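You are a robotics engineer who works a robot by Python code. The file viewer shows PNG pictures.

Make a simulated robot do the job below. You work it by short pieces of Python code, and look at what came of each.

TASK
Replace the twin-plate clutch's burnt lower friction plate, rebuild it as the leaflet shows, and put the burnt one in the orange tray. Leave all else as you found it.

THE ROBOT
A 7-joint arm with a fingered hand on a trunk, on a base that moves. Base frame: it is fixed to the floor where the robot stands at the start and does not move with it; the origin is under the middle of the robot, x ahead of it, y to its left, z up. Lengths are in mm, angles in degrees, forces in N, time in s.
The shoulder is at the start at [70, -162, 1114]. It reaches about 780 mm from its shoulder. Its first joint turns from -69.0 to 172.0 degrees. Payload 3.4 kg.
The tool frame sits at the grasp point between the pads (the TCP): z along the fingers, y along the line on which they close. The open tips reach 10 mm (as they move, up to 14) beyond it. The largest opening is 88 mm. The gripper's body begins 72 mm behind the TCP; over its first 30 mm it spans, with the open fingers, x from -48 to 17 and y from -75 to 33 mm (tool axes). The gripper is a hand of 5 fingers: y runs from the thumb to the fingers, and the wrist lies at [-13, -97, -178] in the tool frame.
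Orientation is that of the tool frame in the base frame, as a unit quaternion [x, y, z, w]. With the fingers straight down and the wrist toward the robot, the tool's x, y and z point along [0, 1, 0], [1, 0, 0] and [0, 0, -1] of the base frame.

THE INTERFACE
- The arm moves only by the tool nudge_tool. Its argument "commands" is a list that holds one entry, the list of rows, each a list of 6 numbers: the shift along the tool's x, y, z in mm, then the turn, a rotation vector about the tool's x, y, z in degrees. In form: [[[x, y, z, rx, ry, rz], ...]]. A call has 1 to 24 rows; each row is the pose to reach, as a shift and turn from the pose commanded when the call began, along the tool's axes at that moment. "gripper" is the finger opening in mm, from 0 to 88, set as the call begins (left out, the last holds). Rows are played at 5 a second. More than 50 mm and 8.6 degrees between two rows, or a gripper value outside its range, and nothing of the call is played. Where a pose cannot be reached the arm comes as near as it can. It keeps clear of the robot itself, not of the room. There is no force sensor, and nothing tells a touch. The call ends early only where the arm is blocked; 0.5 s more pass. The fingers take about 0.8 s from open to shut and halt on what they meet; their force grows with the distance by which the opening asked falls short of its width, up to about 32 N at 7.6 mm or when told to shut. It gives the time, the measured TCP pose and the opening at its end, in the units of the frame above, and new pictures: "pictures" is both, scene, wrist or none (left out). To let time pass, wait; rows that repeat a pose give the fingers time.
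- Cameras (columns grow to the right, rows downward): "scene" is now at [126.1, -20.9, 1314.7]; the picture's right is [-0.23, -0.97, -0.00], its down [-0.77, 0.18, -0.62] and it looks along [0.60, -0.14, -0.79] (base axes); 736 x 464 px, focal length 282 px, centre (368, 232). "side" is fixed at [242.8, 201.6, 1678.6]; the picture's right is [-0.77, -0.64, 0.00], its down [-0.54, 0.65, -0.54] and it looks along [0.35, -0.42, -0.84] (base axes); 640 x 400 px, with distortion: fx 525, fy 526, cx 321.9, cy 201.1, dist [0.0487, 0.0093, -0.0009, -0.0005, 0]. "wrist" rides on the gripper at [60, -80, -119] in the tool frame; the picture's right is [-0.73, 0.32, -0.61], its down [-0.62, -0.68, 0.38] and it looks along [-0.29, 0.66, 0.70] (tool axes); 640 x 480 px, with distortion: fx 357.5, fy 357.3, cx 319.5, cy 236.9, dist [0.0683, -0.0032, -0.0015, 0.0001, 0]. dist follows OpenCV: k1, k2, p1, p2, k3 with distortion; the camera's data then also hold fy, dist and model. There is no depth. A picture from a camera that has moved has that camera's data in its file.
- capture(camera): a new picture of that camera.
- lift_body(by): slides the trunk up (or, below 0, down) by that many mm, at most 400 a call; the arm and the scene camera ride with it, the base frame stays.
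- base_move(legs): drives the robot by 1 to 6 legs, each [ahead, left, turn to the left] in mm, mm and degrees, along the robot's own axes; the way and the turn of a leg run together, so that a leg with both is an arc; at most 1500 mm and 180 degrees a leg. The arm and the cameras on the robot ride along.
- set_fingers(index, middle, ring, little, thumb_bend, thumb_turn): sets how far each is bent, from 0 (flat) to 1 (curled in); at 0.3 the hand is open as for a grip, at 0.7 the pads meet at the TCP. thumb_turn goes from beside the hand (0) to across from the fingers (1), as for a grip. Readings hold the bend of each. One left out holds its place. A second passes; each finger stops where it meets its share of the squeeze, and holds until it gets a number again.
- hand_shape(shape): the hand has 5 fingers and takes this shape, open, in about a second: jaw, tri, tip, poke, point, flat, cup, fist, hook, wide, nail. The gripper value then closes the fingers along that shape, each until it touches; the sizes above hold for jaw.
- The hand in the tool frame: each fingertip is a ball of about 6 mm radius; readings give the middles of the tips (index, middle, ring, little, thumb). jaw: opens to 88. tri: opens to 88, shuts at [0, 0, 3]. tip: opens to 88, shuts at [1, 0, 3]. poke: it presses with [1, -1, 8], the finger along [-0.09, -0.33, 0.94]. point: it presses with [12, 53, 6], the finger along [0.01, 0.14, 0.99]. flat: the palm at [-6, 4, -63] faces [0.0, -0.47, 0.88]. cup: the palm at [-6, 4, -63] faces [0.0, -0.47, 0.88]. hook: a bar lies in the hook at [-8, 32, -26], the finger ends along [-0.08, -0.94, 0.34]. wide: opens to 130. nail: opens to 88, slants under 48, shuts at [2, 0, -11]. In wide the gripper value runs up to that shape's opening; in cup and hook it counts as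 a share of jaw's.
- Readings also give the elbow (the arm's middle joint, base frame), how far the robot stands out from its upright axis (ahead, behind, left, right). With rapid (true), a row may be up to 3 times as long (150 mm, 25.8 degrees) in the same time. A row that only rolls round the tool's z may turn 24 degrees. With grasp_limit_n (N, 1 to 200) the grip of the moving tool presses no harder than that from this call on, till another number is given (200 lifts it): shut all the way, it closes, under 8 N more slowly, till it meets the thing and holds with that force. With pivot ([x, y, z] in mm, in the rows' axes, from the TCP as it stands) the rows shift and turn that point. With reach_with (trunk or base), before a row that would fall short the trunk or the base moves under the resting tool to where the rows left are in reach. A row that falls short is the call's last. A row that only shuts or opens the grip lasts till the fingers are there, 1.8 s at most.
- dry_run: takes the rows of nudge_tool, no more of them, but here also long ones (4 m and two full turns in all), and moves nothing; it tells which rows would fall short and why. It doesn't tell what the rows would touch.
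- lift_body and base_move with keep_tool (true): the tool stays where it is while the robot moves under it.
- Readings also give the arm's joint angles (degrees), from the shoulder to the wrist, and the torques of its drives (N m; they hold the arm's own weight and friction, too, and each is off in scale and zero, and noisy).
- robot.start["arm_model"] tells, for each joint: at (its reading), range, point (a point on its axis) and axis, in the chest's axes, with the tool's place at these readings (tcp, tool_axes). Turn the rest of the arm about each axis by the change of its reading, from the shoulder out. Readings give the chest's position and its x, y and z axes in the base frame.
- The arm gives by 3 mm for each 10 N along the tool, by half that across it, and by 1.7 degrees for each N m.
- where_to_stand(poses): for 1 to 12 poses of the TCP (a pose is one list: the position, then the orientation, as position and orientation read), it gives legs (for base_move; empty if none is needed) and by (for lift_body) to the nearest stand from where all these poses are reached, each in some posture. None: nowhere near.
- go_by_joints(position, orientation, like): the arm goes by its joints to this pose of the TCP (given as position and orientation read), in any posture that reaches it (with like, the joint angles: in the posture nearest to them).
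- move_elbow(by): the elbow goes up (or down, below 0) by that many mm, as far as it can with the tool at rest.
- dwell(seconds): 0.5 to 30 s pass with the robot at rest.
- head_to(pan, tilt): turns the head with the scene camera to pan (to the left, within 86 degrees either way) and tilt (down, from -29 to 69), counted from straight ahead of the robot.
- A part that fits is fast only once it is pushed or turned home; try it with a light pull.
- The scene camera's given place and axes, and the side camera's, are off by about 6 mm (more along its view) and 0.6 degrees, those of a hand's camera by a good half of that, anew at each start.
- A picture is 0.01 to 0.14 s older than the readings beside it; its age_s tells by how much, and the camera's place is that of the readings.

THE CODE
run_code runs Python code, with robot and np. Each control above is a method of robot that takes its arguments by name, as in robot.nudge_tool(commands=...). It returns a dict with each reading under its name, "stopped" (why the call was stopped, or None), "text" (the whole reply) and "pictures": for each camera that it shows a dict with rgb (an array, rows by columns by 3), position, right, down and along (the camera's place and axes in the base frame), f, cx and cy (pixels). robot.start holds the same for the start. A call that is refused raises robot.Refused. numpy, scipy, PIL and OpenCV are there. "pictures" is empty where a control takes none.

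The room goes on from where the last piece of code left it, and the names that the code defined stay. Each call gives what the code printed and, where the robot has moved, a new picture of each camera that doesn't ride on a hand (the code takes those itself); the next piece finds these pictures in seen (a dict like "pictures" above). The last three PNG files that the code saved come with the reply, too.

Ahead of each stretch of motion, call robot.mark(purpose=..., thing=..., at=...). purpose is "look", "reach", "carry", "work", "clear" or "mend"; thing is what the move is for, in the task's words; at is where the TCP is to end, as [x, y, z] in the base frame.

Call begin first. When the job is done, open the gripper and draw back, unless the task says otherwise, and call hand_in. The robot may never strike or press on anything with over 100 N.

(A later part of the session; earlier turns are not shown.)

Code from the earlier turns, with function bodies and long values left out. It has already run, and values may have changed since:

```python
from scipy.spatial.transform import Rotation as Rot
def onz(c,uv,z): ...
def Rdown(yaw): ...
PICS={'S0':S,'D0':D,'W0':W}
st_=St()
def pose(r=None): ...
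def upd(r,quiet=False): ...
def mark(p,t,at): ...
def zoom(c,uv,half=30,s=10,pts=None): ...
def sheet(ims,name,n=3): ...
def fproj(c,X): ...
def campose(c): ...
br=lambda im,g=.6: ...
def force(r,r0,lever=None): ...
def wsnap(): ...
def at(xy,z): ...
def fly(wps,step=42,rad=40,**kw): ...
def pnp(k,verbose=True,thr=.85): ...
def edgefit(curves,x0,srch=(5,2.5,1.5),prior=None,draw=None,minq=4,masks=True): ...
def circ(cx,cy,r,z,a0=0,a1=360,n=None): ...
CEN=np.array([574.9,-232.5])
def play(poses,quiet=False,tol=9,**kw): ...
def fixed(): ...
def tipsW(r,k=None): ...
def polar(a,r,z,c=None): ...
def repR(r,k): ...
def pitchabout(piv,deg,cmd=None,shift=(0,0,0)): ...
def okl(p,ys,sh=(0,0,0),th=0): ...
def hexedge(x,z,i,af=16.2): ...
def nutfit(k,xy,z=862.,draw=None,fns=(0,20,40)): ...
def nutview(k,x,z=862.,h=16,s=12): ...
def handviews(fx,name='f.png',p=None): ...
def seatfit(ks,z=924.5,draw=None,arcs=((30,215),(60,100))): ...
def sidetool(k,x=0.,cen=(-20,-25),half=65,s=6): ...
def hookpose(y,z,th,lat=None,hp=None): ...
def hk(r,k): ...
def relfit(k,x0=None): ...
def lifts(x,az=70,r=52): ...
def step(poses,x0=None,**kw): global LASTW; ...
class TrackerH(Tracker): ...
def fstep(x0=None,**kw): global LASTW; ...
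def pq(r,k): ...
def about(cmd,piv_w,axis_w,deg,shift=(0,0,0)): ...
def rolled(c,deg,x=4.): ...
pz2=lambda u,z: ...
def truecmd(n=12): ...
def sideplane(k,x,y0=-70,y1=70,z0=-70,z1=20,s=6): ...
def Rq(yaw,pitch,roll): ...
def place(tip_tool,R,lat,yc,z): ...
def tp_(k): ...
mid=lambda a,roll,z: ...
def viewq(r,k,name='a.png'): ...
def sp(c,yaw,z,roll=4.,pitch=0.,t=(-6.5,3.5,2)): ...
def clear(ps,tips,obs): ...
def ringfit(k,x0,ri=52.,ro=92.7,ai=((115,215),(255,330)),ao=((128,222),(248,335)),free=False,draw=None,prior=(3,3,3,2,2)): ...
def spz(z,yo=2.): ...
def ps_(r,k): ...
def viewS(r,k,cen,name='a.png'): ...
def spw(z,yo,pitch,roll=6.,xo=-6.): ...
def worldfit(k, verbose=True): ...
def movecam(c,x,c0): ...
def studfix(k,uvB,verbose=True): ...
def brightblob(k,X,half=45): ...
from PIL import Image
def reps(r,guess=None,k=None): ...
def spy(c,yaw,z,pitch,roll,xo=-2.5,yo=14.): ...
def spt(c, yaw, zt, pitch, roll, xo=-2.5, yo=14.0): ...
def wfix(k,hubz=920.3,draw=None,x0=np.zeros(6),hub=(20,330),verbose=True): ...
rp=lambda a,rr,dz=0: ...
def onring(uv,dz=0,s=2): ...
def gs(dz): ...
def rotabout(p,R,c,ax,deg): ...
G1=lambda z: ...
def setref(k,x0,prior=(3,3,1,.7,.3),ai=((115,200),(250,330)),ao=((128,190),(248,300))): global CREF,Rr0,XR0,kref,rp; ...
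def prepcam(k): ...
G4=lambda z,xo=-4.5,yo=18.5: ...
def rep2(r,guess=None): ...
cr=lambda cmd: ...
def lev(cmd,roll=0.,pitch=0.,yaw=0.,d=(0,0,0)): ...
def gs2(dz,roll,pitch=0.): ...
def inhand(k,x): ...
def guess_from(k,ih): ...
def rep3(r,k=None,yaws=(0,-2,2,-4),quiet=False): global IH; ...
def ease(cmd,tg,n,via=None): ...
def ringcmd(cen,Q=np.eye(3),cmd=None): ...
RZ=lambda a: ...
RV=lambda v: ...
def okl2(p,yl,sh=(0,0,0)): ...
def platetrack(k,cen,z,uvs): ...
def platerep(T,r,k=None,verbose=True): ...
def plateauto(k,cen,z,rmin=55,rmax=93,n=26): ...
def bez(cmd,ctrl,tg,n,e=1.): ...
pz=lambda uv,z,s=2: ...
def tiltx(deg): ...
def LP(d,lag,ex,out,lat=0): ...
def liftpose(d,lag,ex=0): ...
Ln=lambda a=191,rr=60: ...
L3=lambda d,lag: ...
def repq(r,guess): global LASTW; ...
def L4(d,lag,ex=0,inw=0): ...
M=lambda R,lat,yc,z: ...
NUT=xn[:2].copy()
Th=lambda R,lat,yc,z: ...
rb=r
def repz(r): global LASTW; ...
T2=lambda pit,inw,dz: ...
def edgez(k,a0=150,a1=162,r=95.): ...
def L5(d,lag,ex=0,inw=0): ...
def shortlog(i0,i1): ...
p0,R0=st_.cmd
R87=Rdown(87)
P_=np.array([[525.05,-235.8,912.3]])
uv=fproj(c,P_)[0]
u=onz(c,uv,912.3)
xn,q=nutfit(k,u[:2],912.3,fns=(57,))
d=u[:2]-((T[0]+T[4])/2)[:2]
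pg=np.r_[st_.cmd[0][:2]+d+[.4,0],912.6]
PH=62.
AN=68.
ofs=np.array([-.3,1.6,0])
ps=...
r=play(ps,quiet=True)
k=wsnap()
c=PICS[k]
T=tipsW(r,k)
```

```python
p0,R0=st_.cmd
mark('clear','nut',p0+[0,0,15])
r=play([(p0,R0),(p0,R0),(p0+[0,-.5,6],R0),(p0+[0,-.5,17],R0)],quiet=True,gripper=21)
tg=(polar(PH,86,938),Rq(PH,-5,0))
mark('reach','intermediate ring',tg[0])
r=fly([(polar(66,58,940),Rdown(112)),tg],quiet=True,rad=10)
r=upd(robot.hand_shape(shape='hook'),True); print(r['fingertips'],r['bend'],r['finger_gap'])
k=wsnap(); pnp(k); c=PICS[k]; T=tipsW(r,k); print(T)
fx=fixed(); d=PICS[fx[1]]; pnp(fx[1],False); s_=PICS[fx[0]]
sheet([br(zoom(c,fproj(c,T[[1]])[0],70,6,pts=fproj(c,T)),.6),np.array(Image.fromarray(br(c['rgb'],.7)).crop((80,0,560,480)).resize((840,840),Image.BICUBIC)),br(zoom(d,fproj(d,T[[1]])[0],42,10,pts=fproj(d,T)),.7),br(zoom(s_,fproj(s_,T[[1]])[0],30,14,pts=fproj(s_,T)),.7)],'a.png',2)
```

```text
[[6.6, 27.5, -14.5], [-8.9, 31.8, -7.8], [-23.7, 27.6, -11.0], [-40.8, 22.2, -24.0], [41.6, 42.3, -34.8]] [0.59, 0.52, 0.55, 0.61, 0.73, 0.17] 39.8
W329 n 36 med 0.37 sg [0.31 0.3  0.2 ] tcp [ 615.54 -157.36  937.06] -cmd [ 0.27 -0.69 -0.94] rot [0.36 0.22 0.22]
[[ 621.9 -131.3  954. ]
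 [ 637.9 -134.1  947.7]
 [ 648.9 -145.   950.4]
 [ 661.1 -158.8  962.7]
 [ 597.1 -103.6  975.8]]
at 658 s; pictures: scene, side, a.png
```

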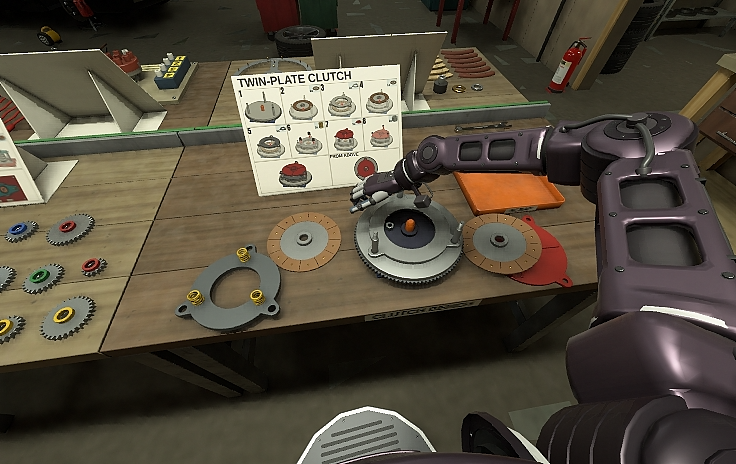

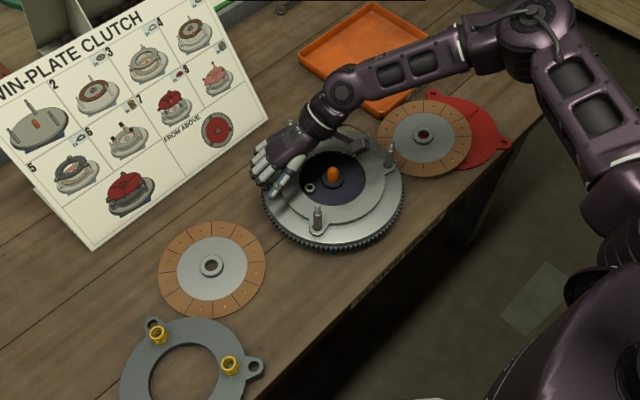

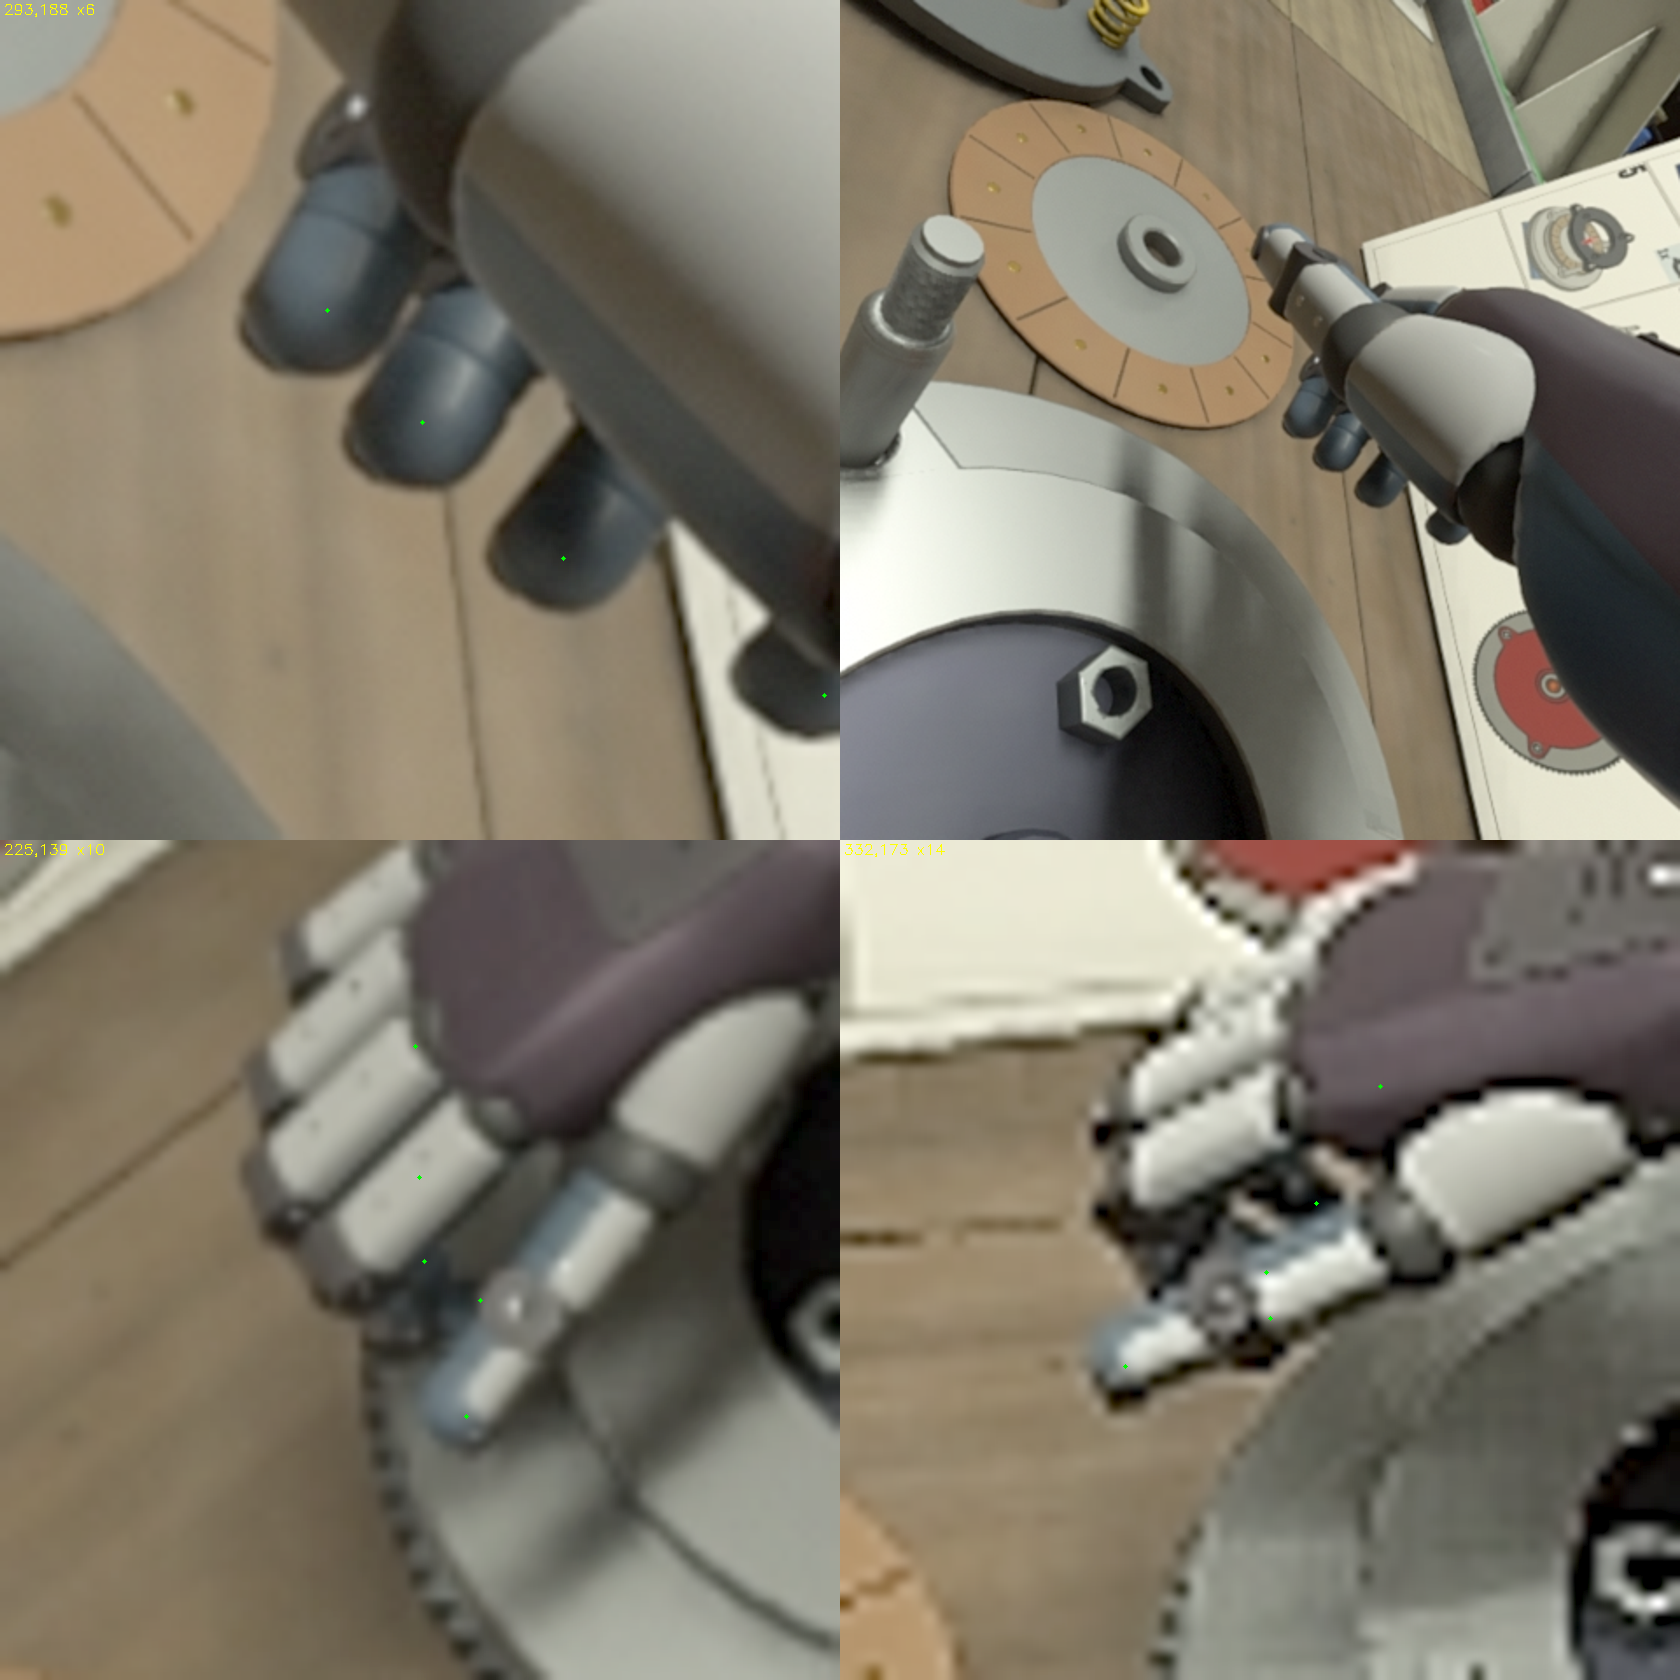

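```python
print(nutfit(k,polar(AN,45,0)[:2],912.3,fns=(38,)))
ur=np.array([np.cos(np.radians(PH)),np.sin(np.radians(PH)),0]); ut=np.array([-ur[1],ur[0],0]); PF=polar(PH+180,92,900.3)
TM=np.array([-8.9,31.8,-7.8]); HO=np.array([0,.6,.8])
def Hk(pit,rad,z,roll=-2.,lat=0.):
    R=Rq(PH,pit,roll); return (at(CEN,z)+rad*ur+lat*ut-R@TM+HO,R)
def hq(r,k):
    T=tipsW(r,k); d=T-at(CEN,0); p,R=campose(PICS[k]); F=force(r,rb)[0]
    print(k,'lag',np.round((st_.cmd[0]-p)@np.c_[ut,ur,[0,0,1]],1),'F(t,r,z)',np.round(F@np.c_[ut,ur,[0,0,1]],1),'| i,m,r,t rho',np.round(np.hypot(d[:,0],d[:,1]),1)[[0,1,2,4]],'lat',np.round(d@ut,1)[[0,1,2,4]],'z',T[[0,1,2,4],2],'pitch %.1f roll %.1f'%(np.degrees(np.arcsin(-R[2,1])),np.degrees(np.arcsin(R[2,0]))),'t',r['time'])
    print('    tips',np.array(r['fingertips'])[[0,1,2,4]].tolist(),r['bend'])
mark('reach','intermediate ring',Hk(-15,107,903)[0])
r=play([Hk(-9,113,935),Hk(-13,111,920),Hk(-15,109,909),Hk(-15,108,904.5)],quiet=True); rb=r
k=wsnap(); pnp(k); hq(r,k); kref=k
def viewh(r,k,name='a.png'):
    c=PICS[k]; T=tipsW(r,k); fx=fixed(); d=PICS[fx[1]]; pnp(fx[1],False); s_=PICS[fx[0]]; m=polar(PH,70,912)[None]
    sheet([br(zoom(c,fproj(c,m)[0],84,5,pts=fproj(c,T)),.6),np.array(Image.fromarray(br(c['rgb'],.7)).crop((40,0,520,480)).resize((840,840),Image.BICUBIC)),br(zoom(d,fproj(d,m)[0],60,7,pts=fproj(d,T)),.7),br(zoom(s_,fproj(s_,m)[0],42,10,pts=fproj(s_,T)),.7)],name,2); return fx
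fx=viewh(r,k)
```

```text
(array([ 590.9, -190.6,   40.2]), 5.15)
W330 n 28 med 0.27 sg [0.43 0.4  0.31] tcp [ 604.83 -159.07  887.87] -cmd [ 0.28 -1.31 -1.37] rot [0.29 0.07 0.19]
W330 lag [0.9 1.  1.4] F(t,r,z) [0. 0. 0.] | i,m,r,t rho [102.8 107.2 101.7 119.8] lat [ 15.1  -0.5 -16.   49.9] z [908.9 904.4 908.  931.5] pitch -15.2 roll -1.7 t 659.7
    tips [[6.6, 27.5, -14.5], [-8.9, 31.6, -8.3], [-24.5, 26.1, -13.0], [40.7, 40.5, -35.5]] [0.6, 0.52, 0.58, 0.67, 0.74, 0.13]
at 660 s; pictures: scene, side, a.png
```

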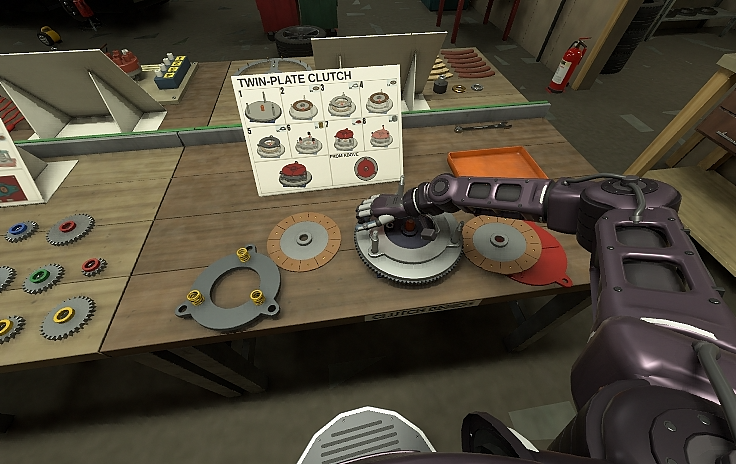

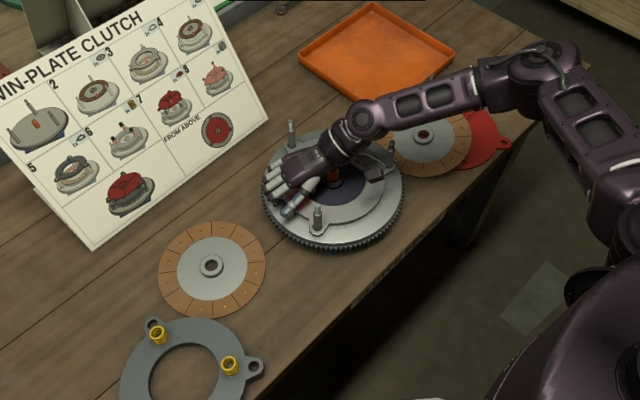

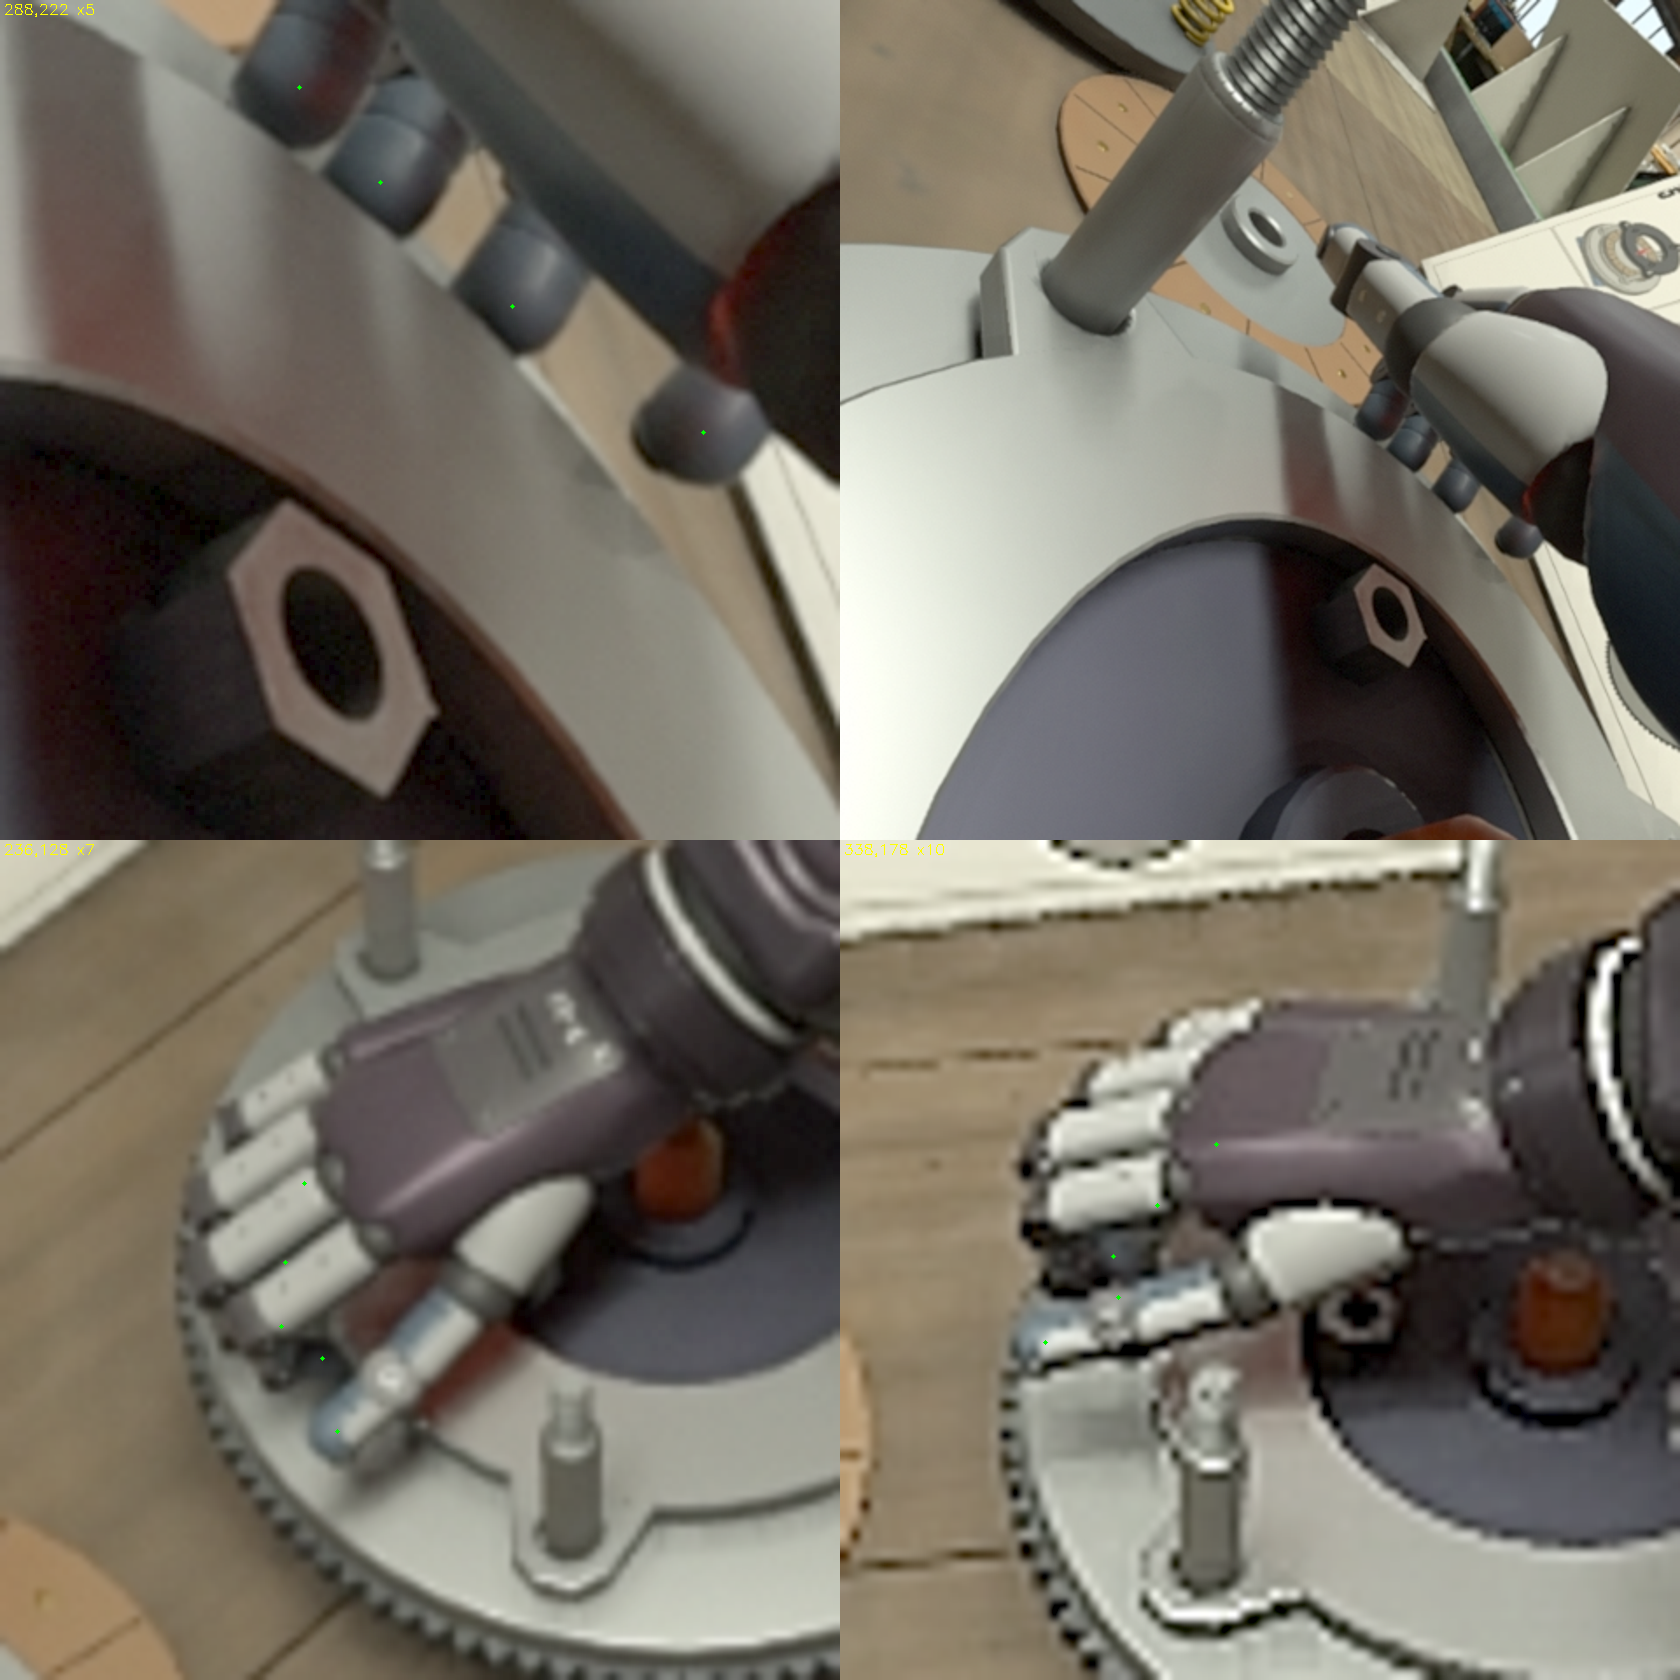

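```python
def tiltP(P,th,sh=0.):
    Q=Rot.from_rotvec(np.radians(th)*-ut).as_matrix(); return (np.asarray(P)-PF)@Q.T+PF+sh*ur
def ringcur(k,f):
    return [(k,lambda x:f(x,circ(CEN[0],CEN[1],60.2,907.4,86,150,24))),(k,lambda x:f(x,circ(CEN[0],CEN[1],60.2,907.4,20,50,12))),(k,lambda x:f(x,circ(CEN[0],CEN[1],60.2,907.4,150,200,16)))]
x0_,info=edgefit(ringcur(kref,lambda x,P:P+x),[0,0,0],srch=(5,3,1.5),prior=[2,2,1],masks=False,minq=3); print(x0_,info)
def tilt(k,g=(0,1,2,3,4,5,6),draw=None):
    best=None
    for t0 in g:
        try: x,info=edgefit(ringcur(k,lambda x,P:tiltP(P+x0_,x[0],x[1])+x[2]*ut),[t0,-.7,0],srch=(6,3,1.5),prior=[3,.7,.7],masks=False,minq=3)
        except Exception: continue
        sc=sum(int(t.split(':')[0])*np.exp(-float(t.split(':')[1])/.5) for t in info.split() if ':' in t)
        if best is None or sc>best[0]: best=(sc,x,info)
    print('    tilt %.2f shift %.1f %.1f'%tuple(best[1]),best[2],'-> wall from z %.1f'%(900.3+187*np.radians(best[1][0])))
    return best[1]
tilt(kref,(0,))
mark('work','intermediate ring',Hk(-15,96,900)[0])
r=play([Hk(-15,108.5,901.5),Hk(-15,107.5,899.7),Hk(-15,102,899.7),Hk(-15,96,900)],quiet=True,tol=15)
k=wsnap(); pnp(k,False); hq(r,k); tilt(k,(0,)); fx=viewh(r,k)
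```

```text
[-1.79 -2.22  2.64] 22:0.25 10:0.30 2:0.75
    tilt 0.08 shift -0.2 0.1 22:0.31 11:0.30 1:0.01 -> wall from z 900.5
W331 lag [ 0.6 -2.4 -0. ] F(t,r,z) [-0.1 -6.9  1.6] | i,m,r,t rho [ 97.3  97.5  95.3 112.1] lat [ 16.    0.1 -15.6  50.3] z [905.1 901.4 905.4 928.3] pitch -15.1 roll -1.8 t 661.0
    tips [[7.2, 30.2, -13.2], [-8.7, 30.5, -8.7], [-24.5, 28.2, -13.0], [40.7, 40.5, -35.5]] [0.57, 0.52, 0.54, 0.67, 0.74, 0.13]
    tilt -0.09 shift -1.0 -0.5 21:0.27 10:0.20 3:0.54 -> wall from z 900.0
at 661 s; pictures: scene, side, a.png
```

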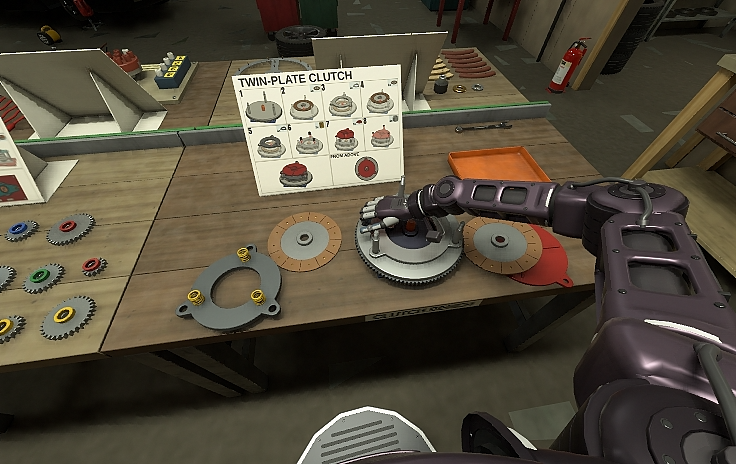

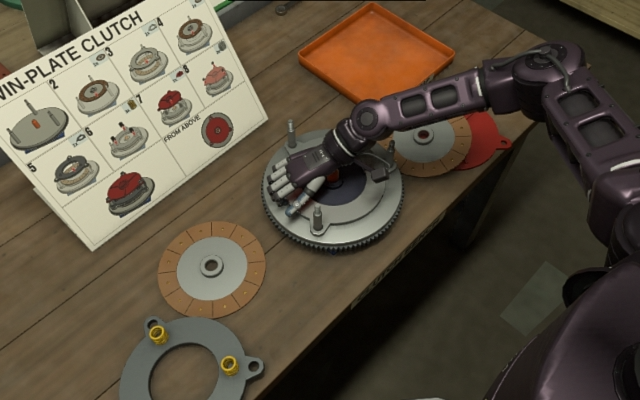

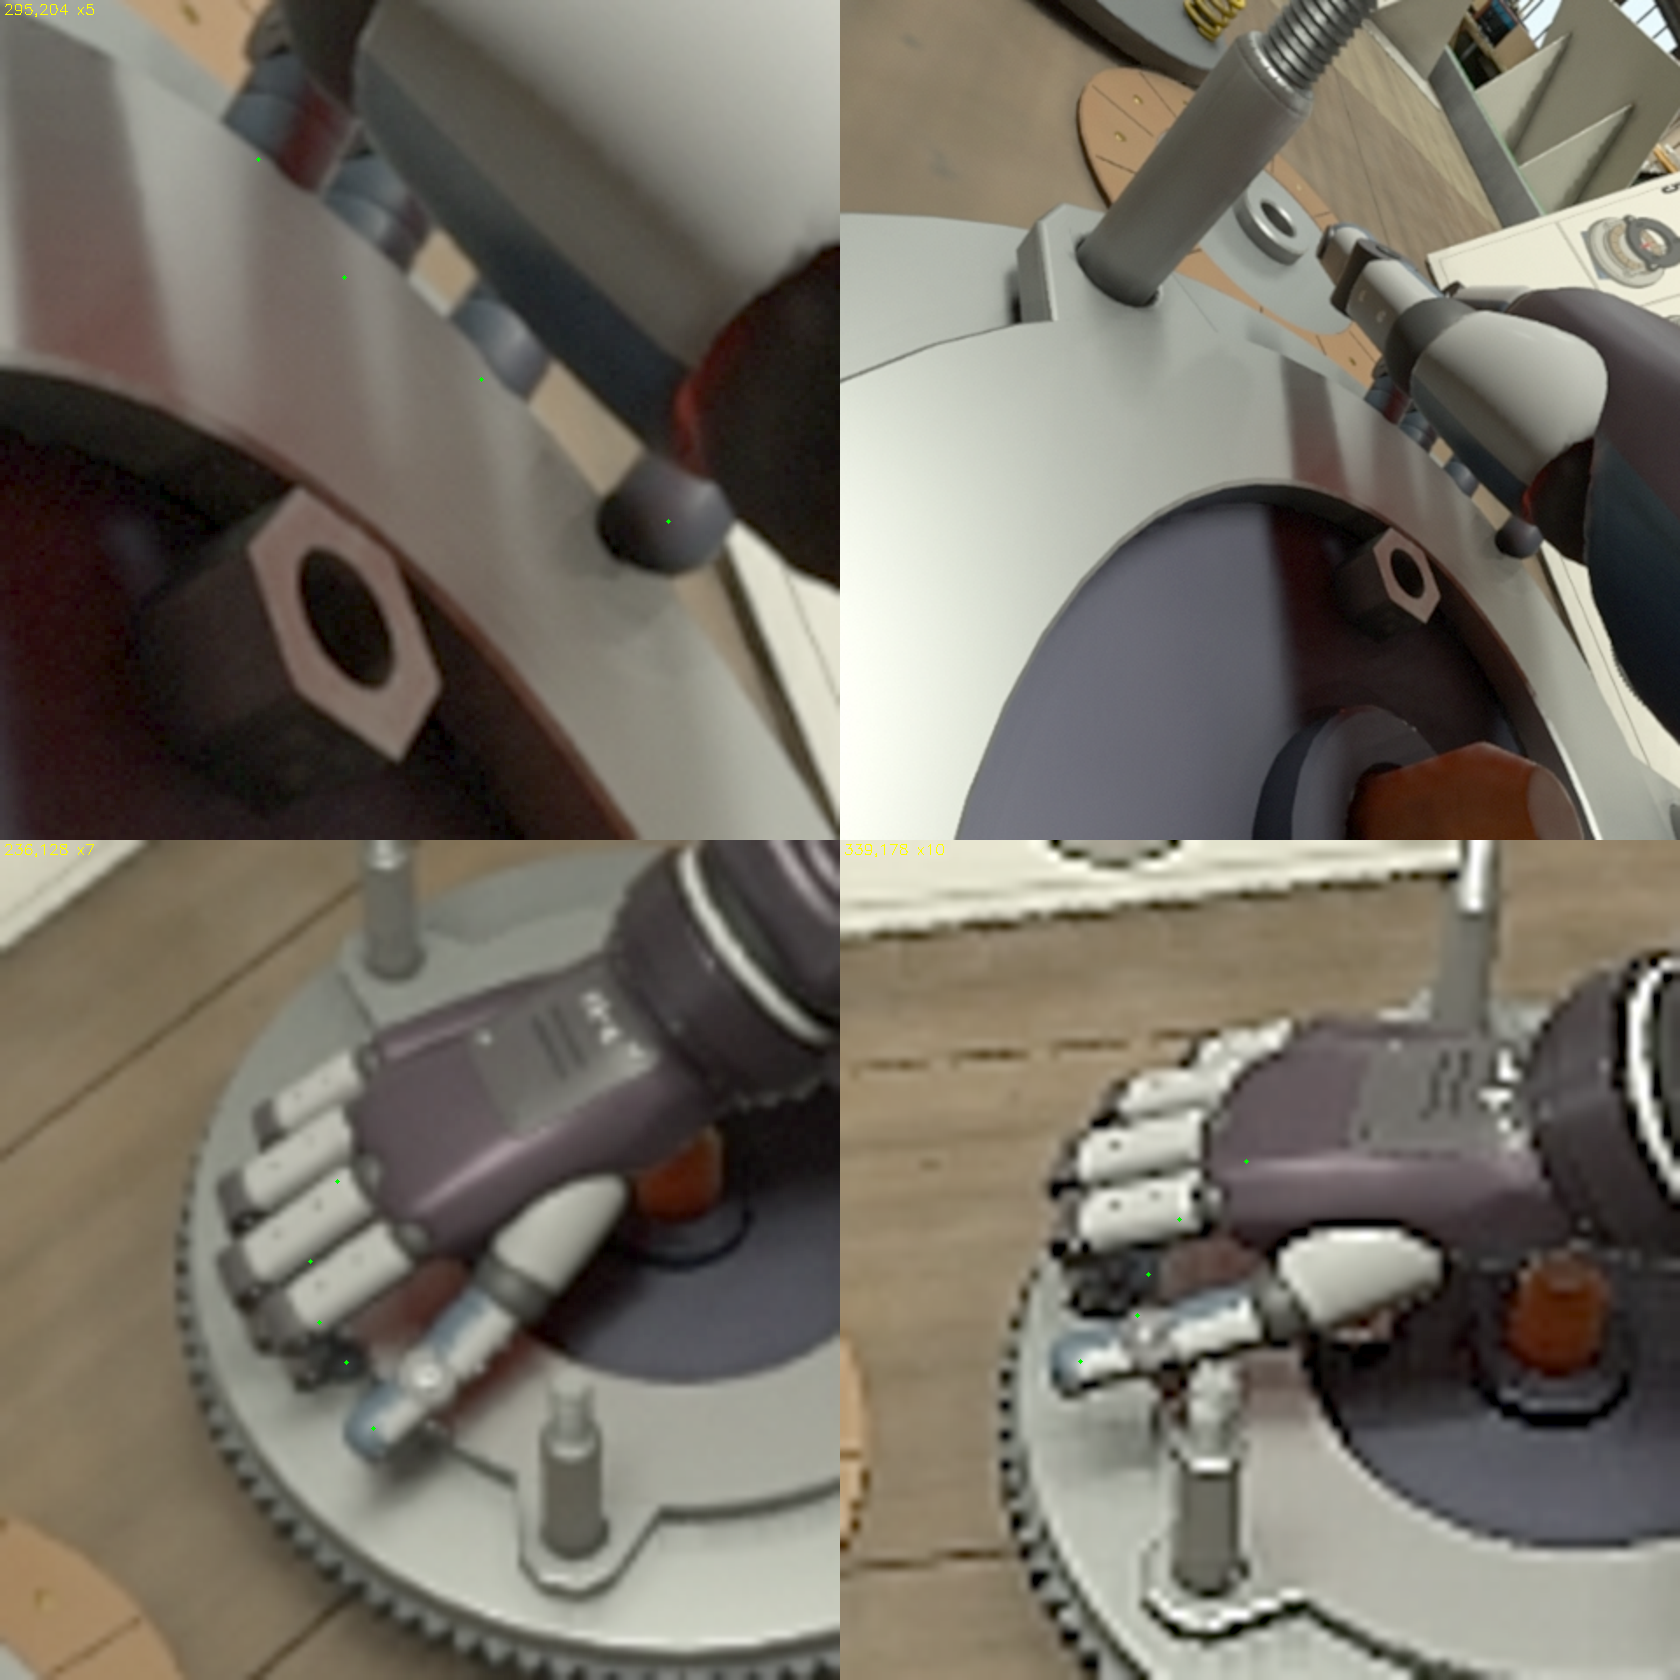

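```python
r=play([Hk(-15,92,899),Hk(-15,87,898.7),Hk(-15,83,899)],quiet=True,tol=20)
k=wsnap(); pnp(k,False); hq(r,k); tilt(k,(0,1)); fx=viewh(r,k)
```

```text
W332 lag [  0.2 -11.7  -2.1] F(t,r,z) [  3.4 -25.2   3.9] | i,m,r,t rho [ 96.3  96.9  96.  109.3] lat [ 17.2   2.  -14.3  50.9] z [906.1 901.9 906.4 929.1] pitch -14.5 roll -1.8 t 662.2
    tips [[7.7, 32.4, -12.8], [-7.3, 33.2, -7.7], [-23.8, 32.2, -12.1], [40.7, 40.5, -35.5]] [0.53, 0.49, 0.51, 0.67, 0.74, 0.13]
    tilt 0.14 shift -0.5 -0.2 22:0.31 9:0.31 4:0.57 -> wall from z 900.8
at 662 s; pictures: scene, side, a.png
```

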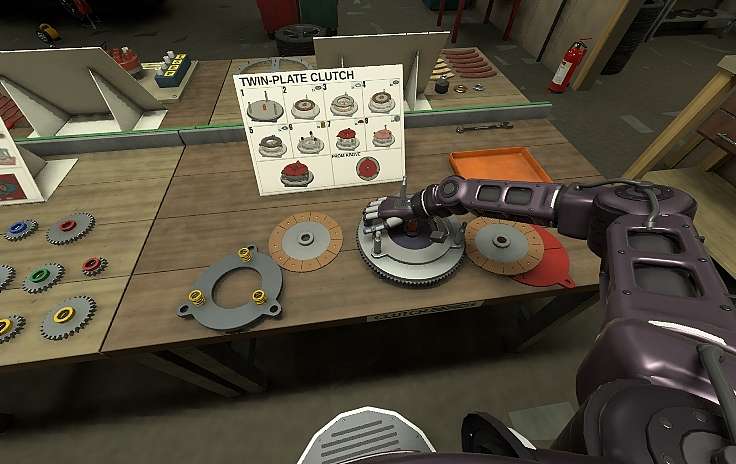

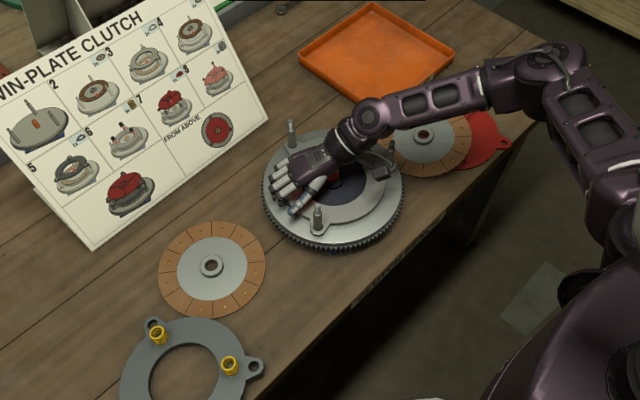

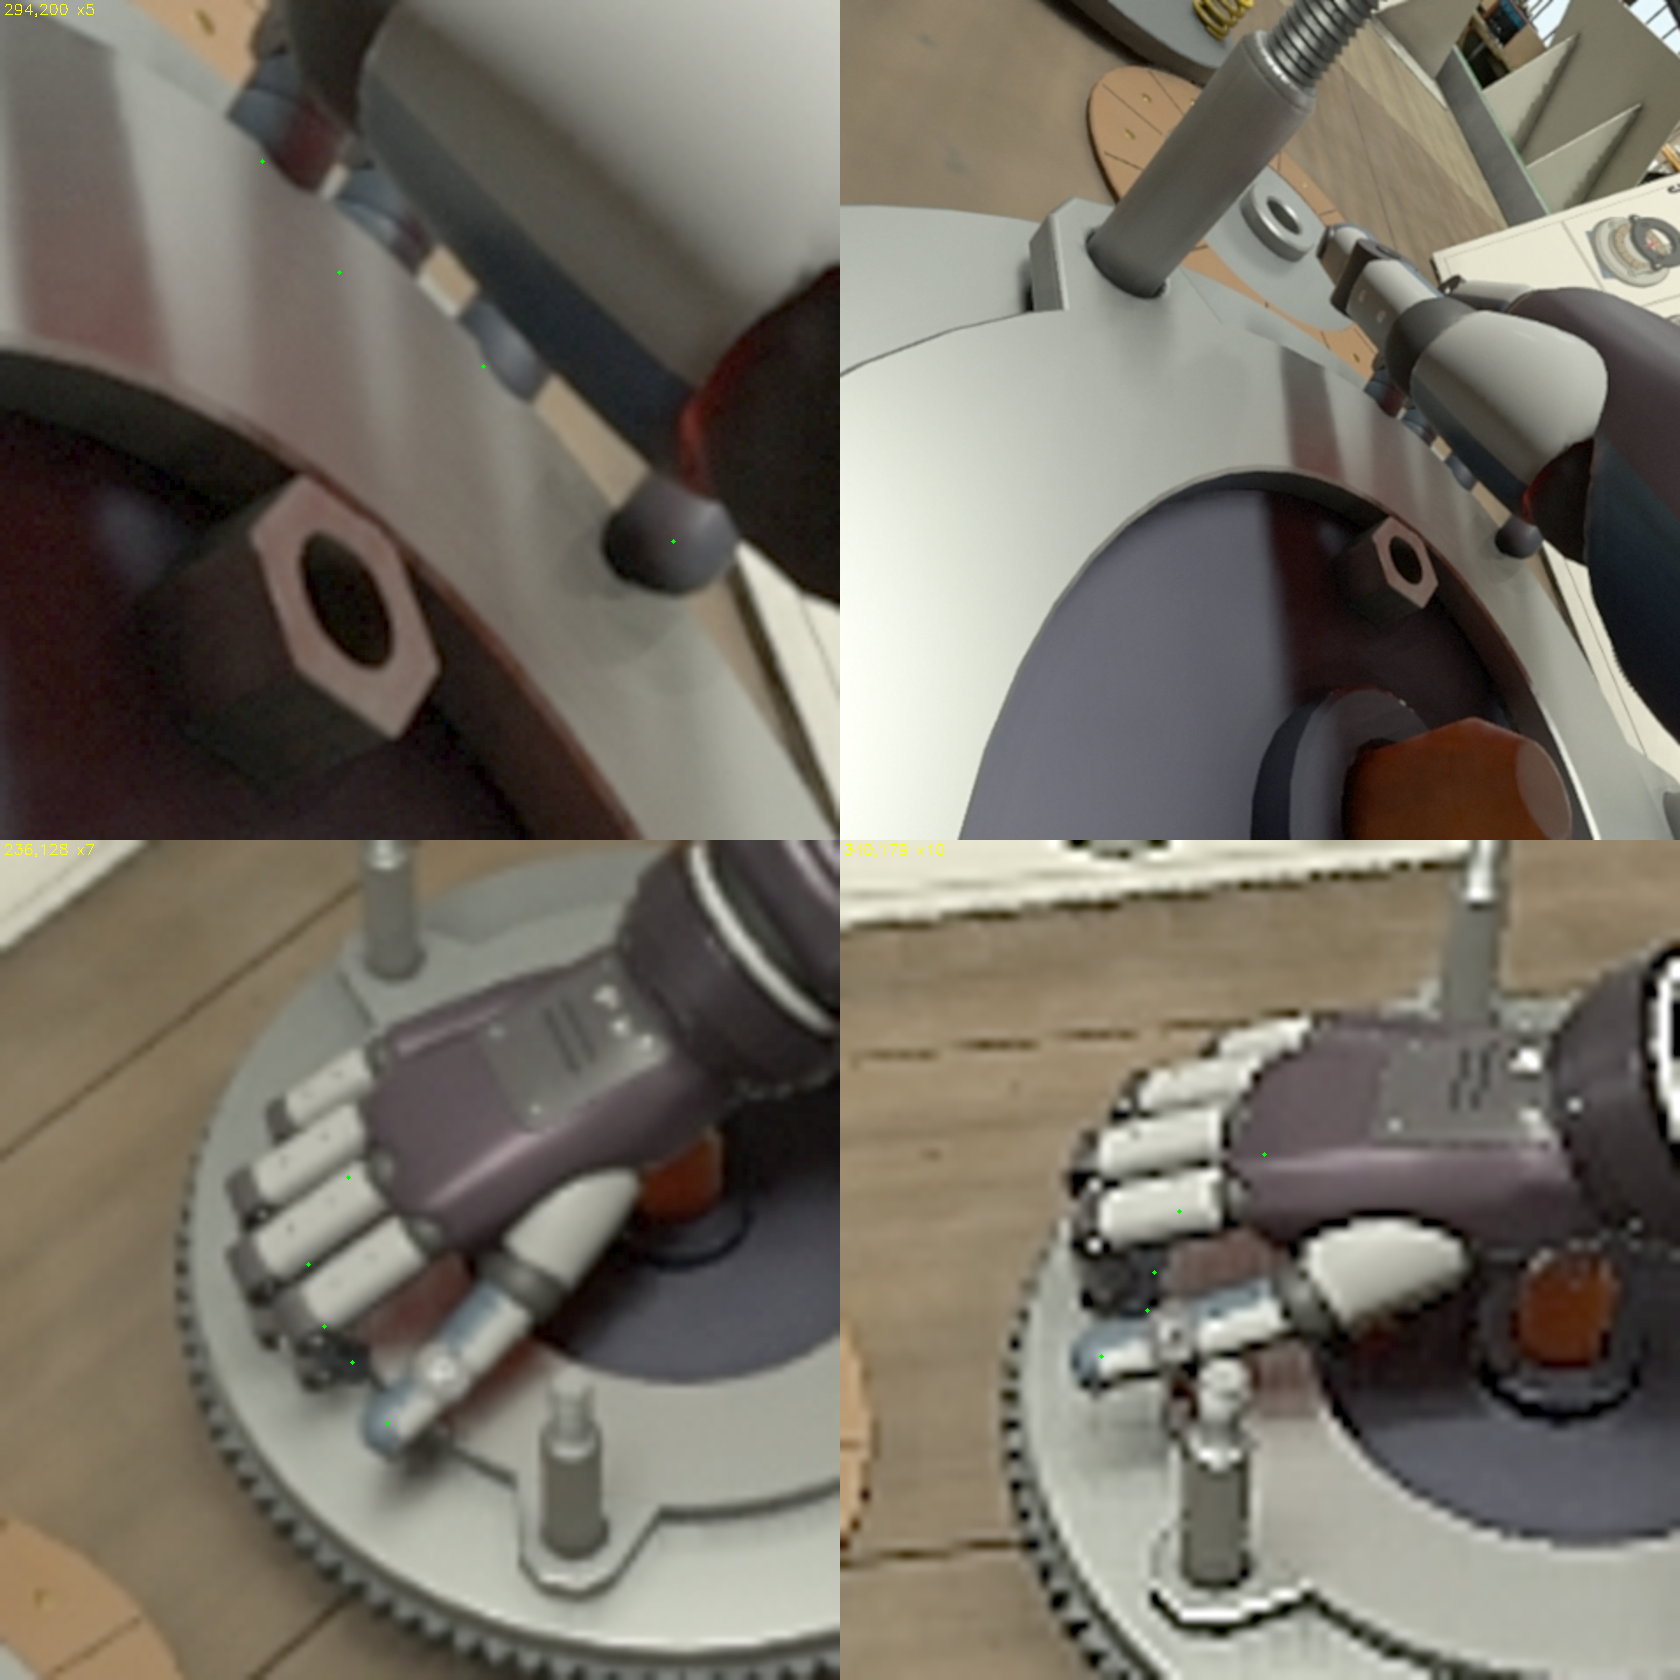

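```python
r=play([Hk(-13,82.5,899.8),Hk(-10.5,82,901),Hk(-8,82,902.5),Hk(-6,82,904)],quiet=True,tol=22)
k=wsnap(); pnp(k,False); hq(r,k); tilt(k,(0,1,2)); fx=viewh(r,k)
```

```text
W333 lag [  0.  -15.3   1.6] F(t,r,z) [  0.8 -30.4   7.7] | i,m,r,t rho [ 95.3  96.8  95.7 115.5] lat [ 16.6   0.4 -14.6  51.2] z [908.3 904.6 908.  929.7] pitch -5.5 roll -1.9 t 663.5
    tips [[6.9, 28.3, -14.0], [-9.2, 30.8, -9.5], [-24.3, 28.7, -12.7], [40.7, 40.5, -35.5]] [0.57, 0.52, 0.55, 0.67, 0.74, 0.13]
    tilt 0.97 shift -0.3 0.1 21:0.22 6:0.19 2:0.63 -> wall from z 903.5
at 664 s; pictures: scene, side, a.png
```

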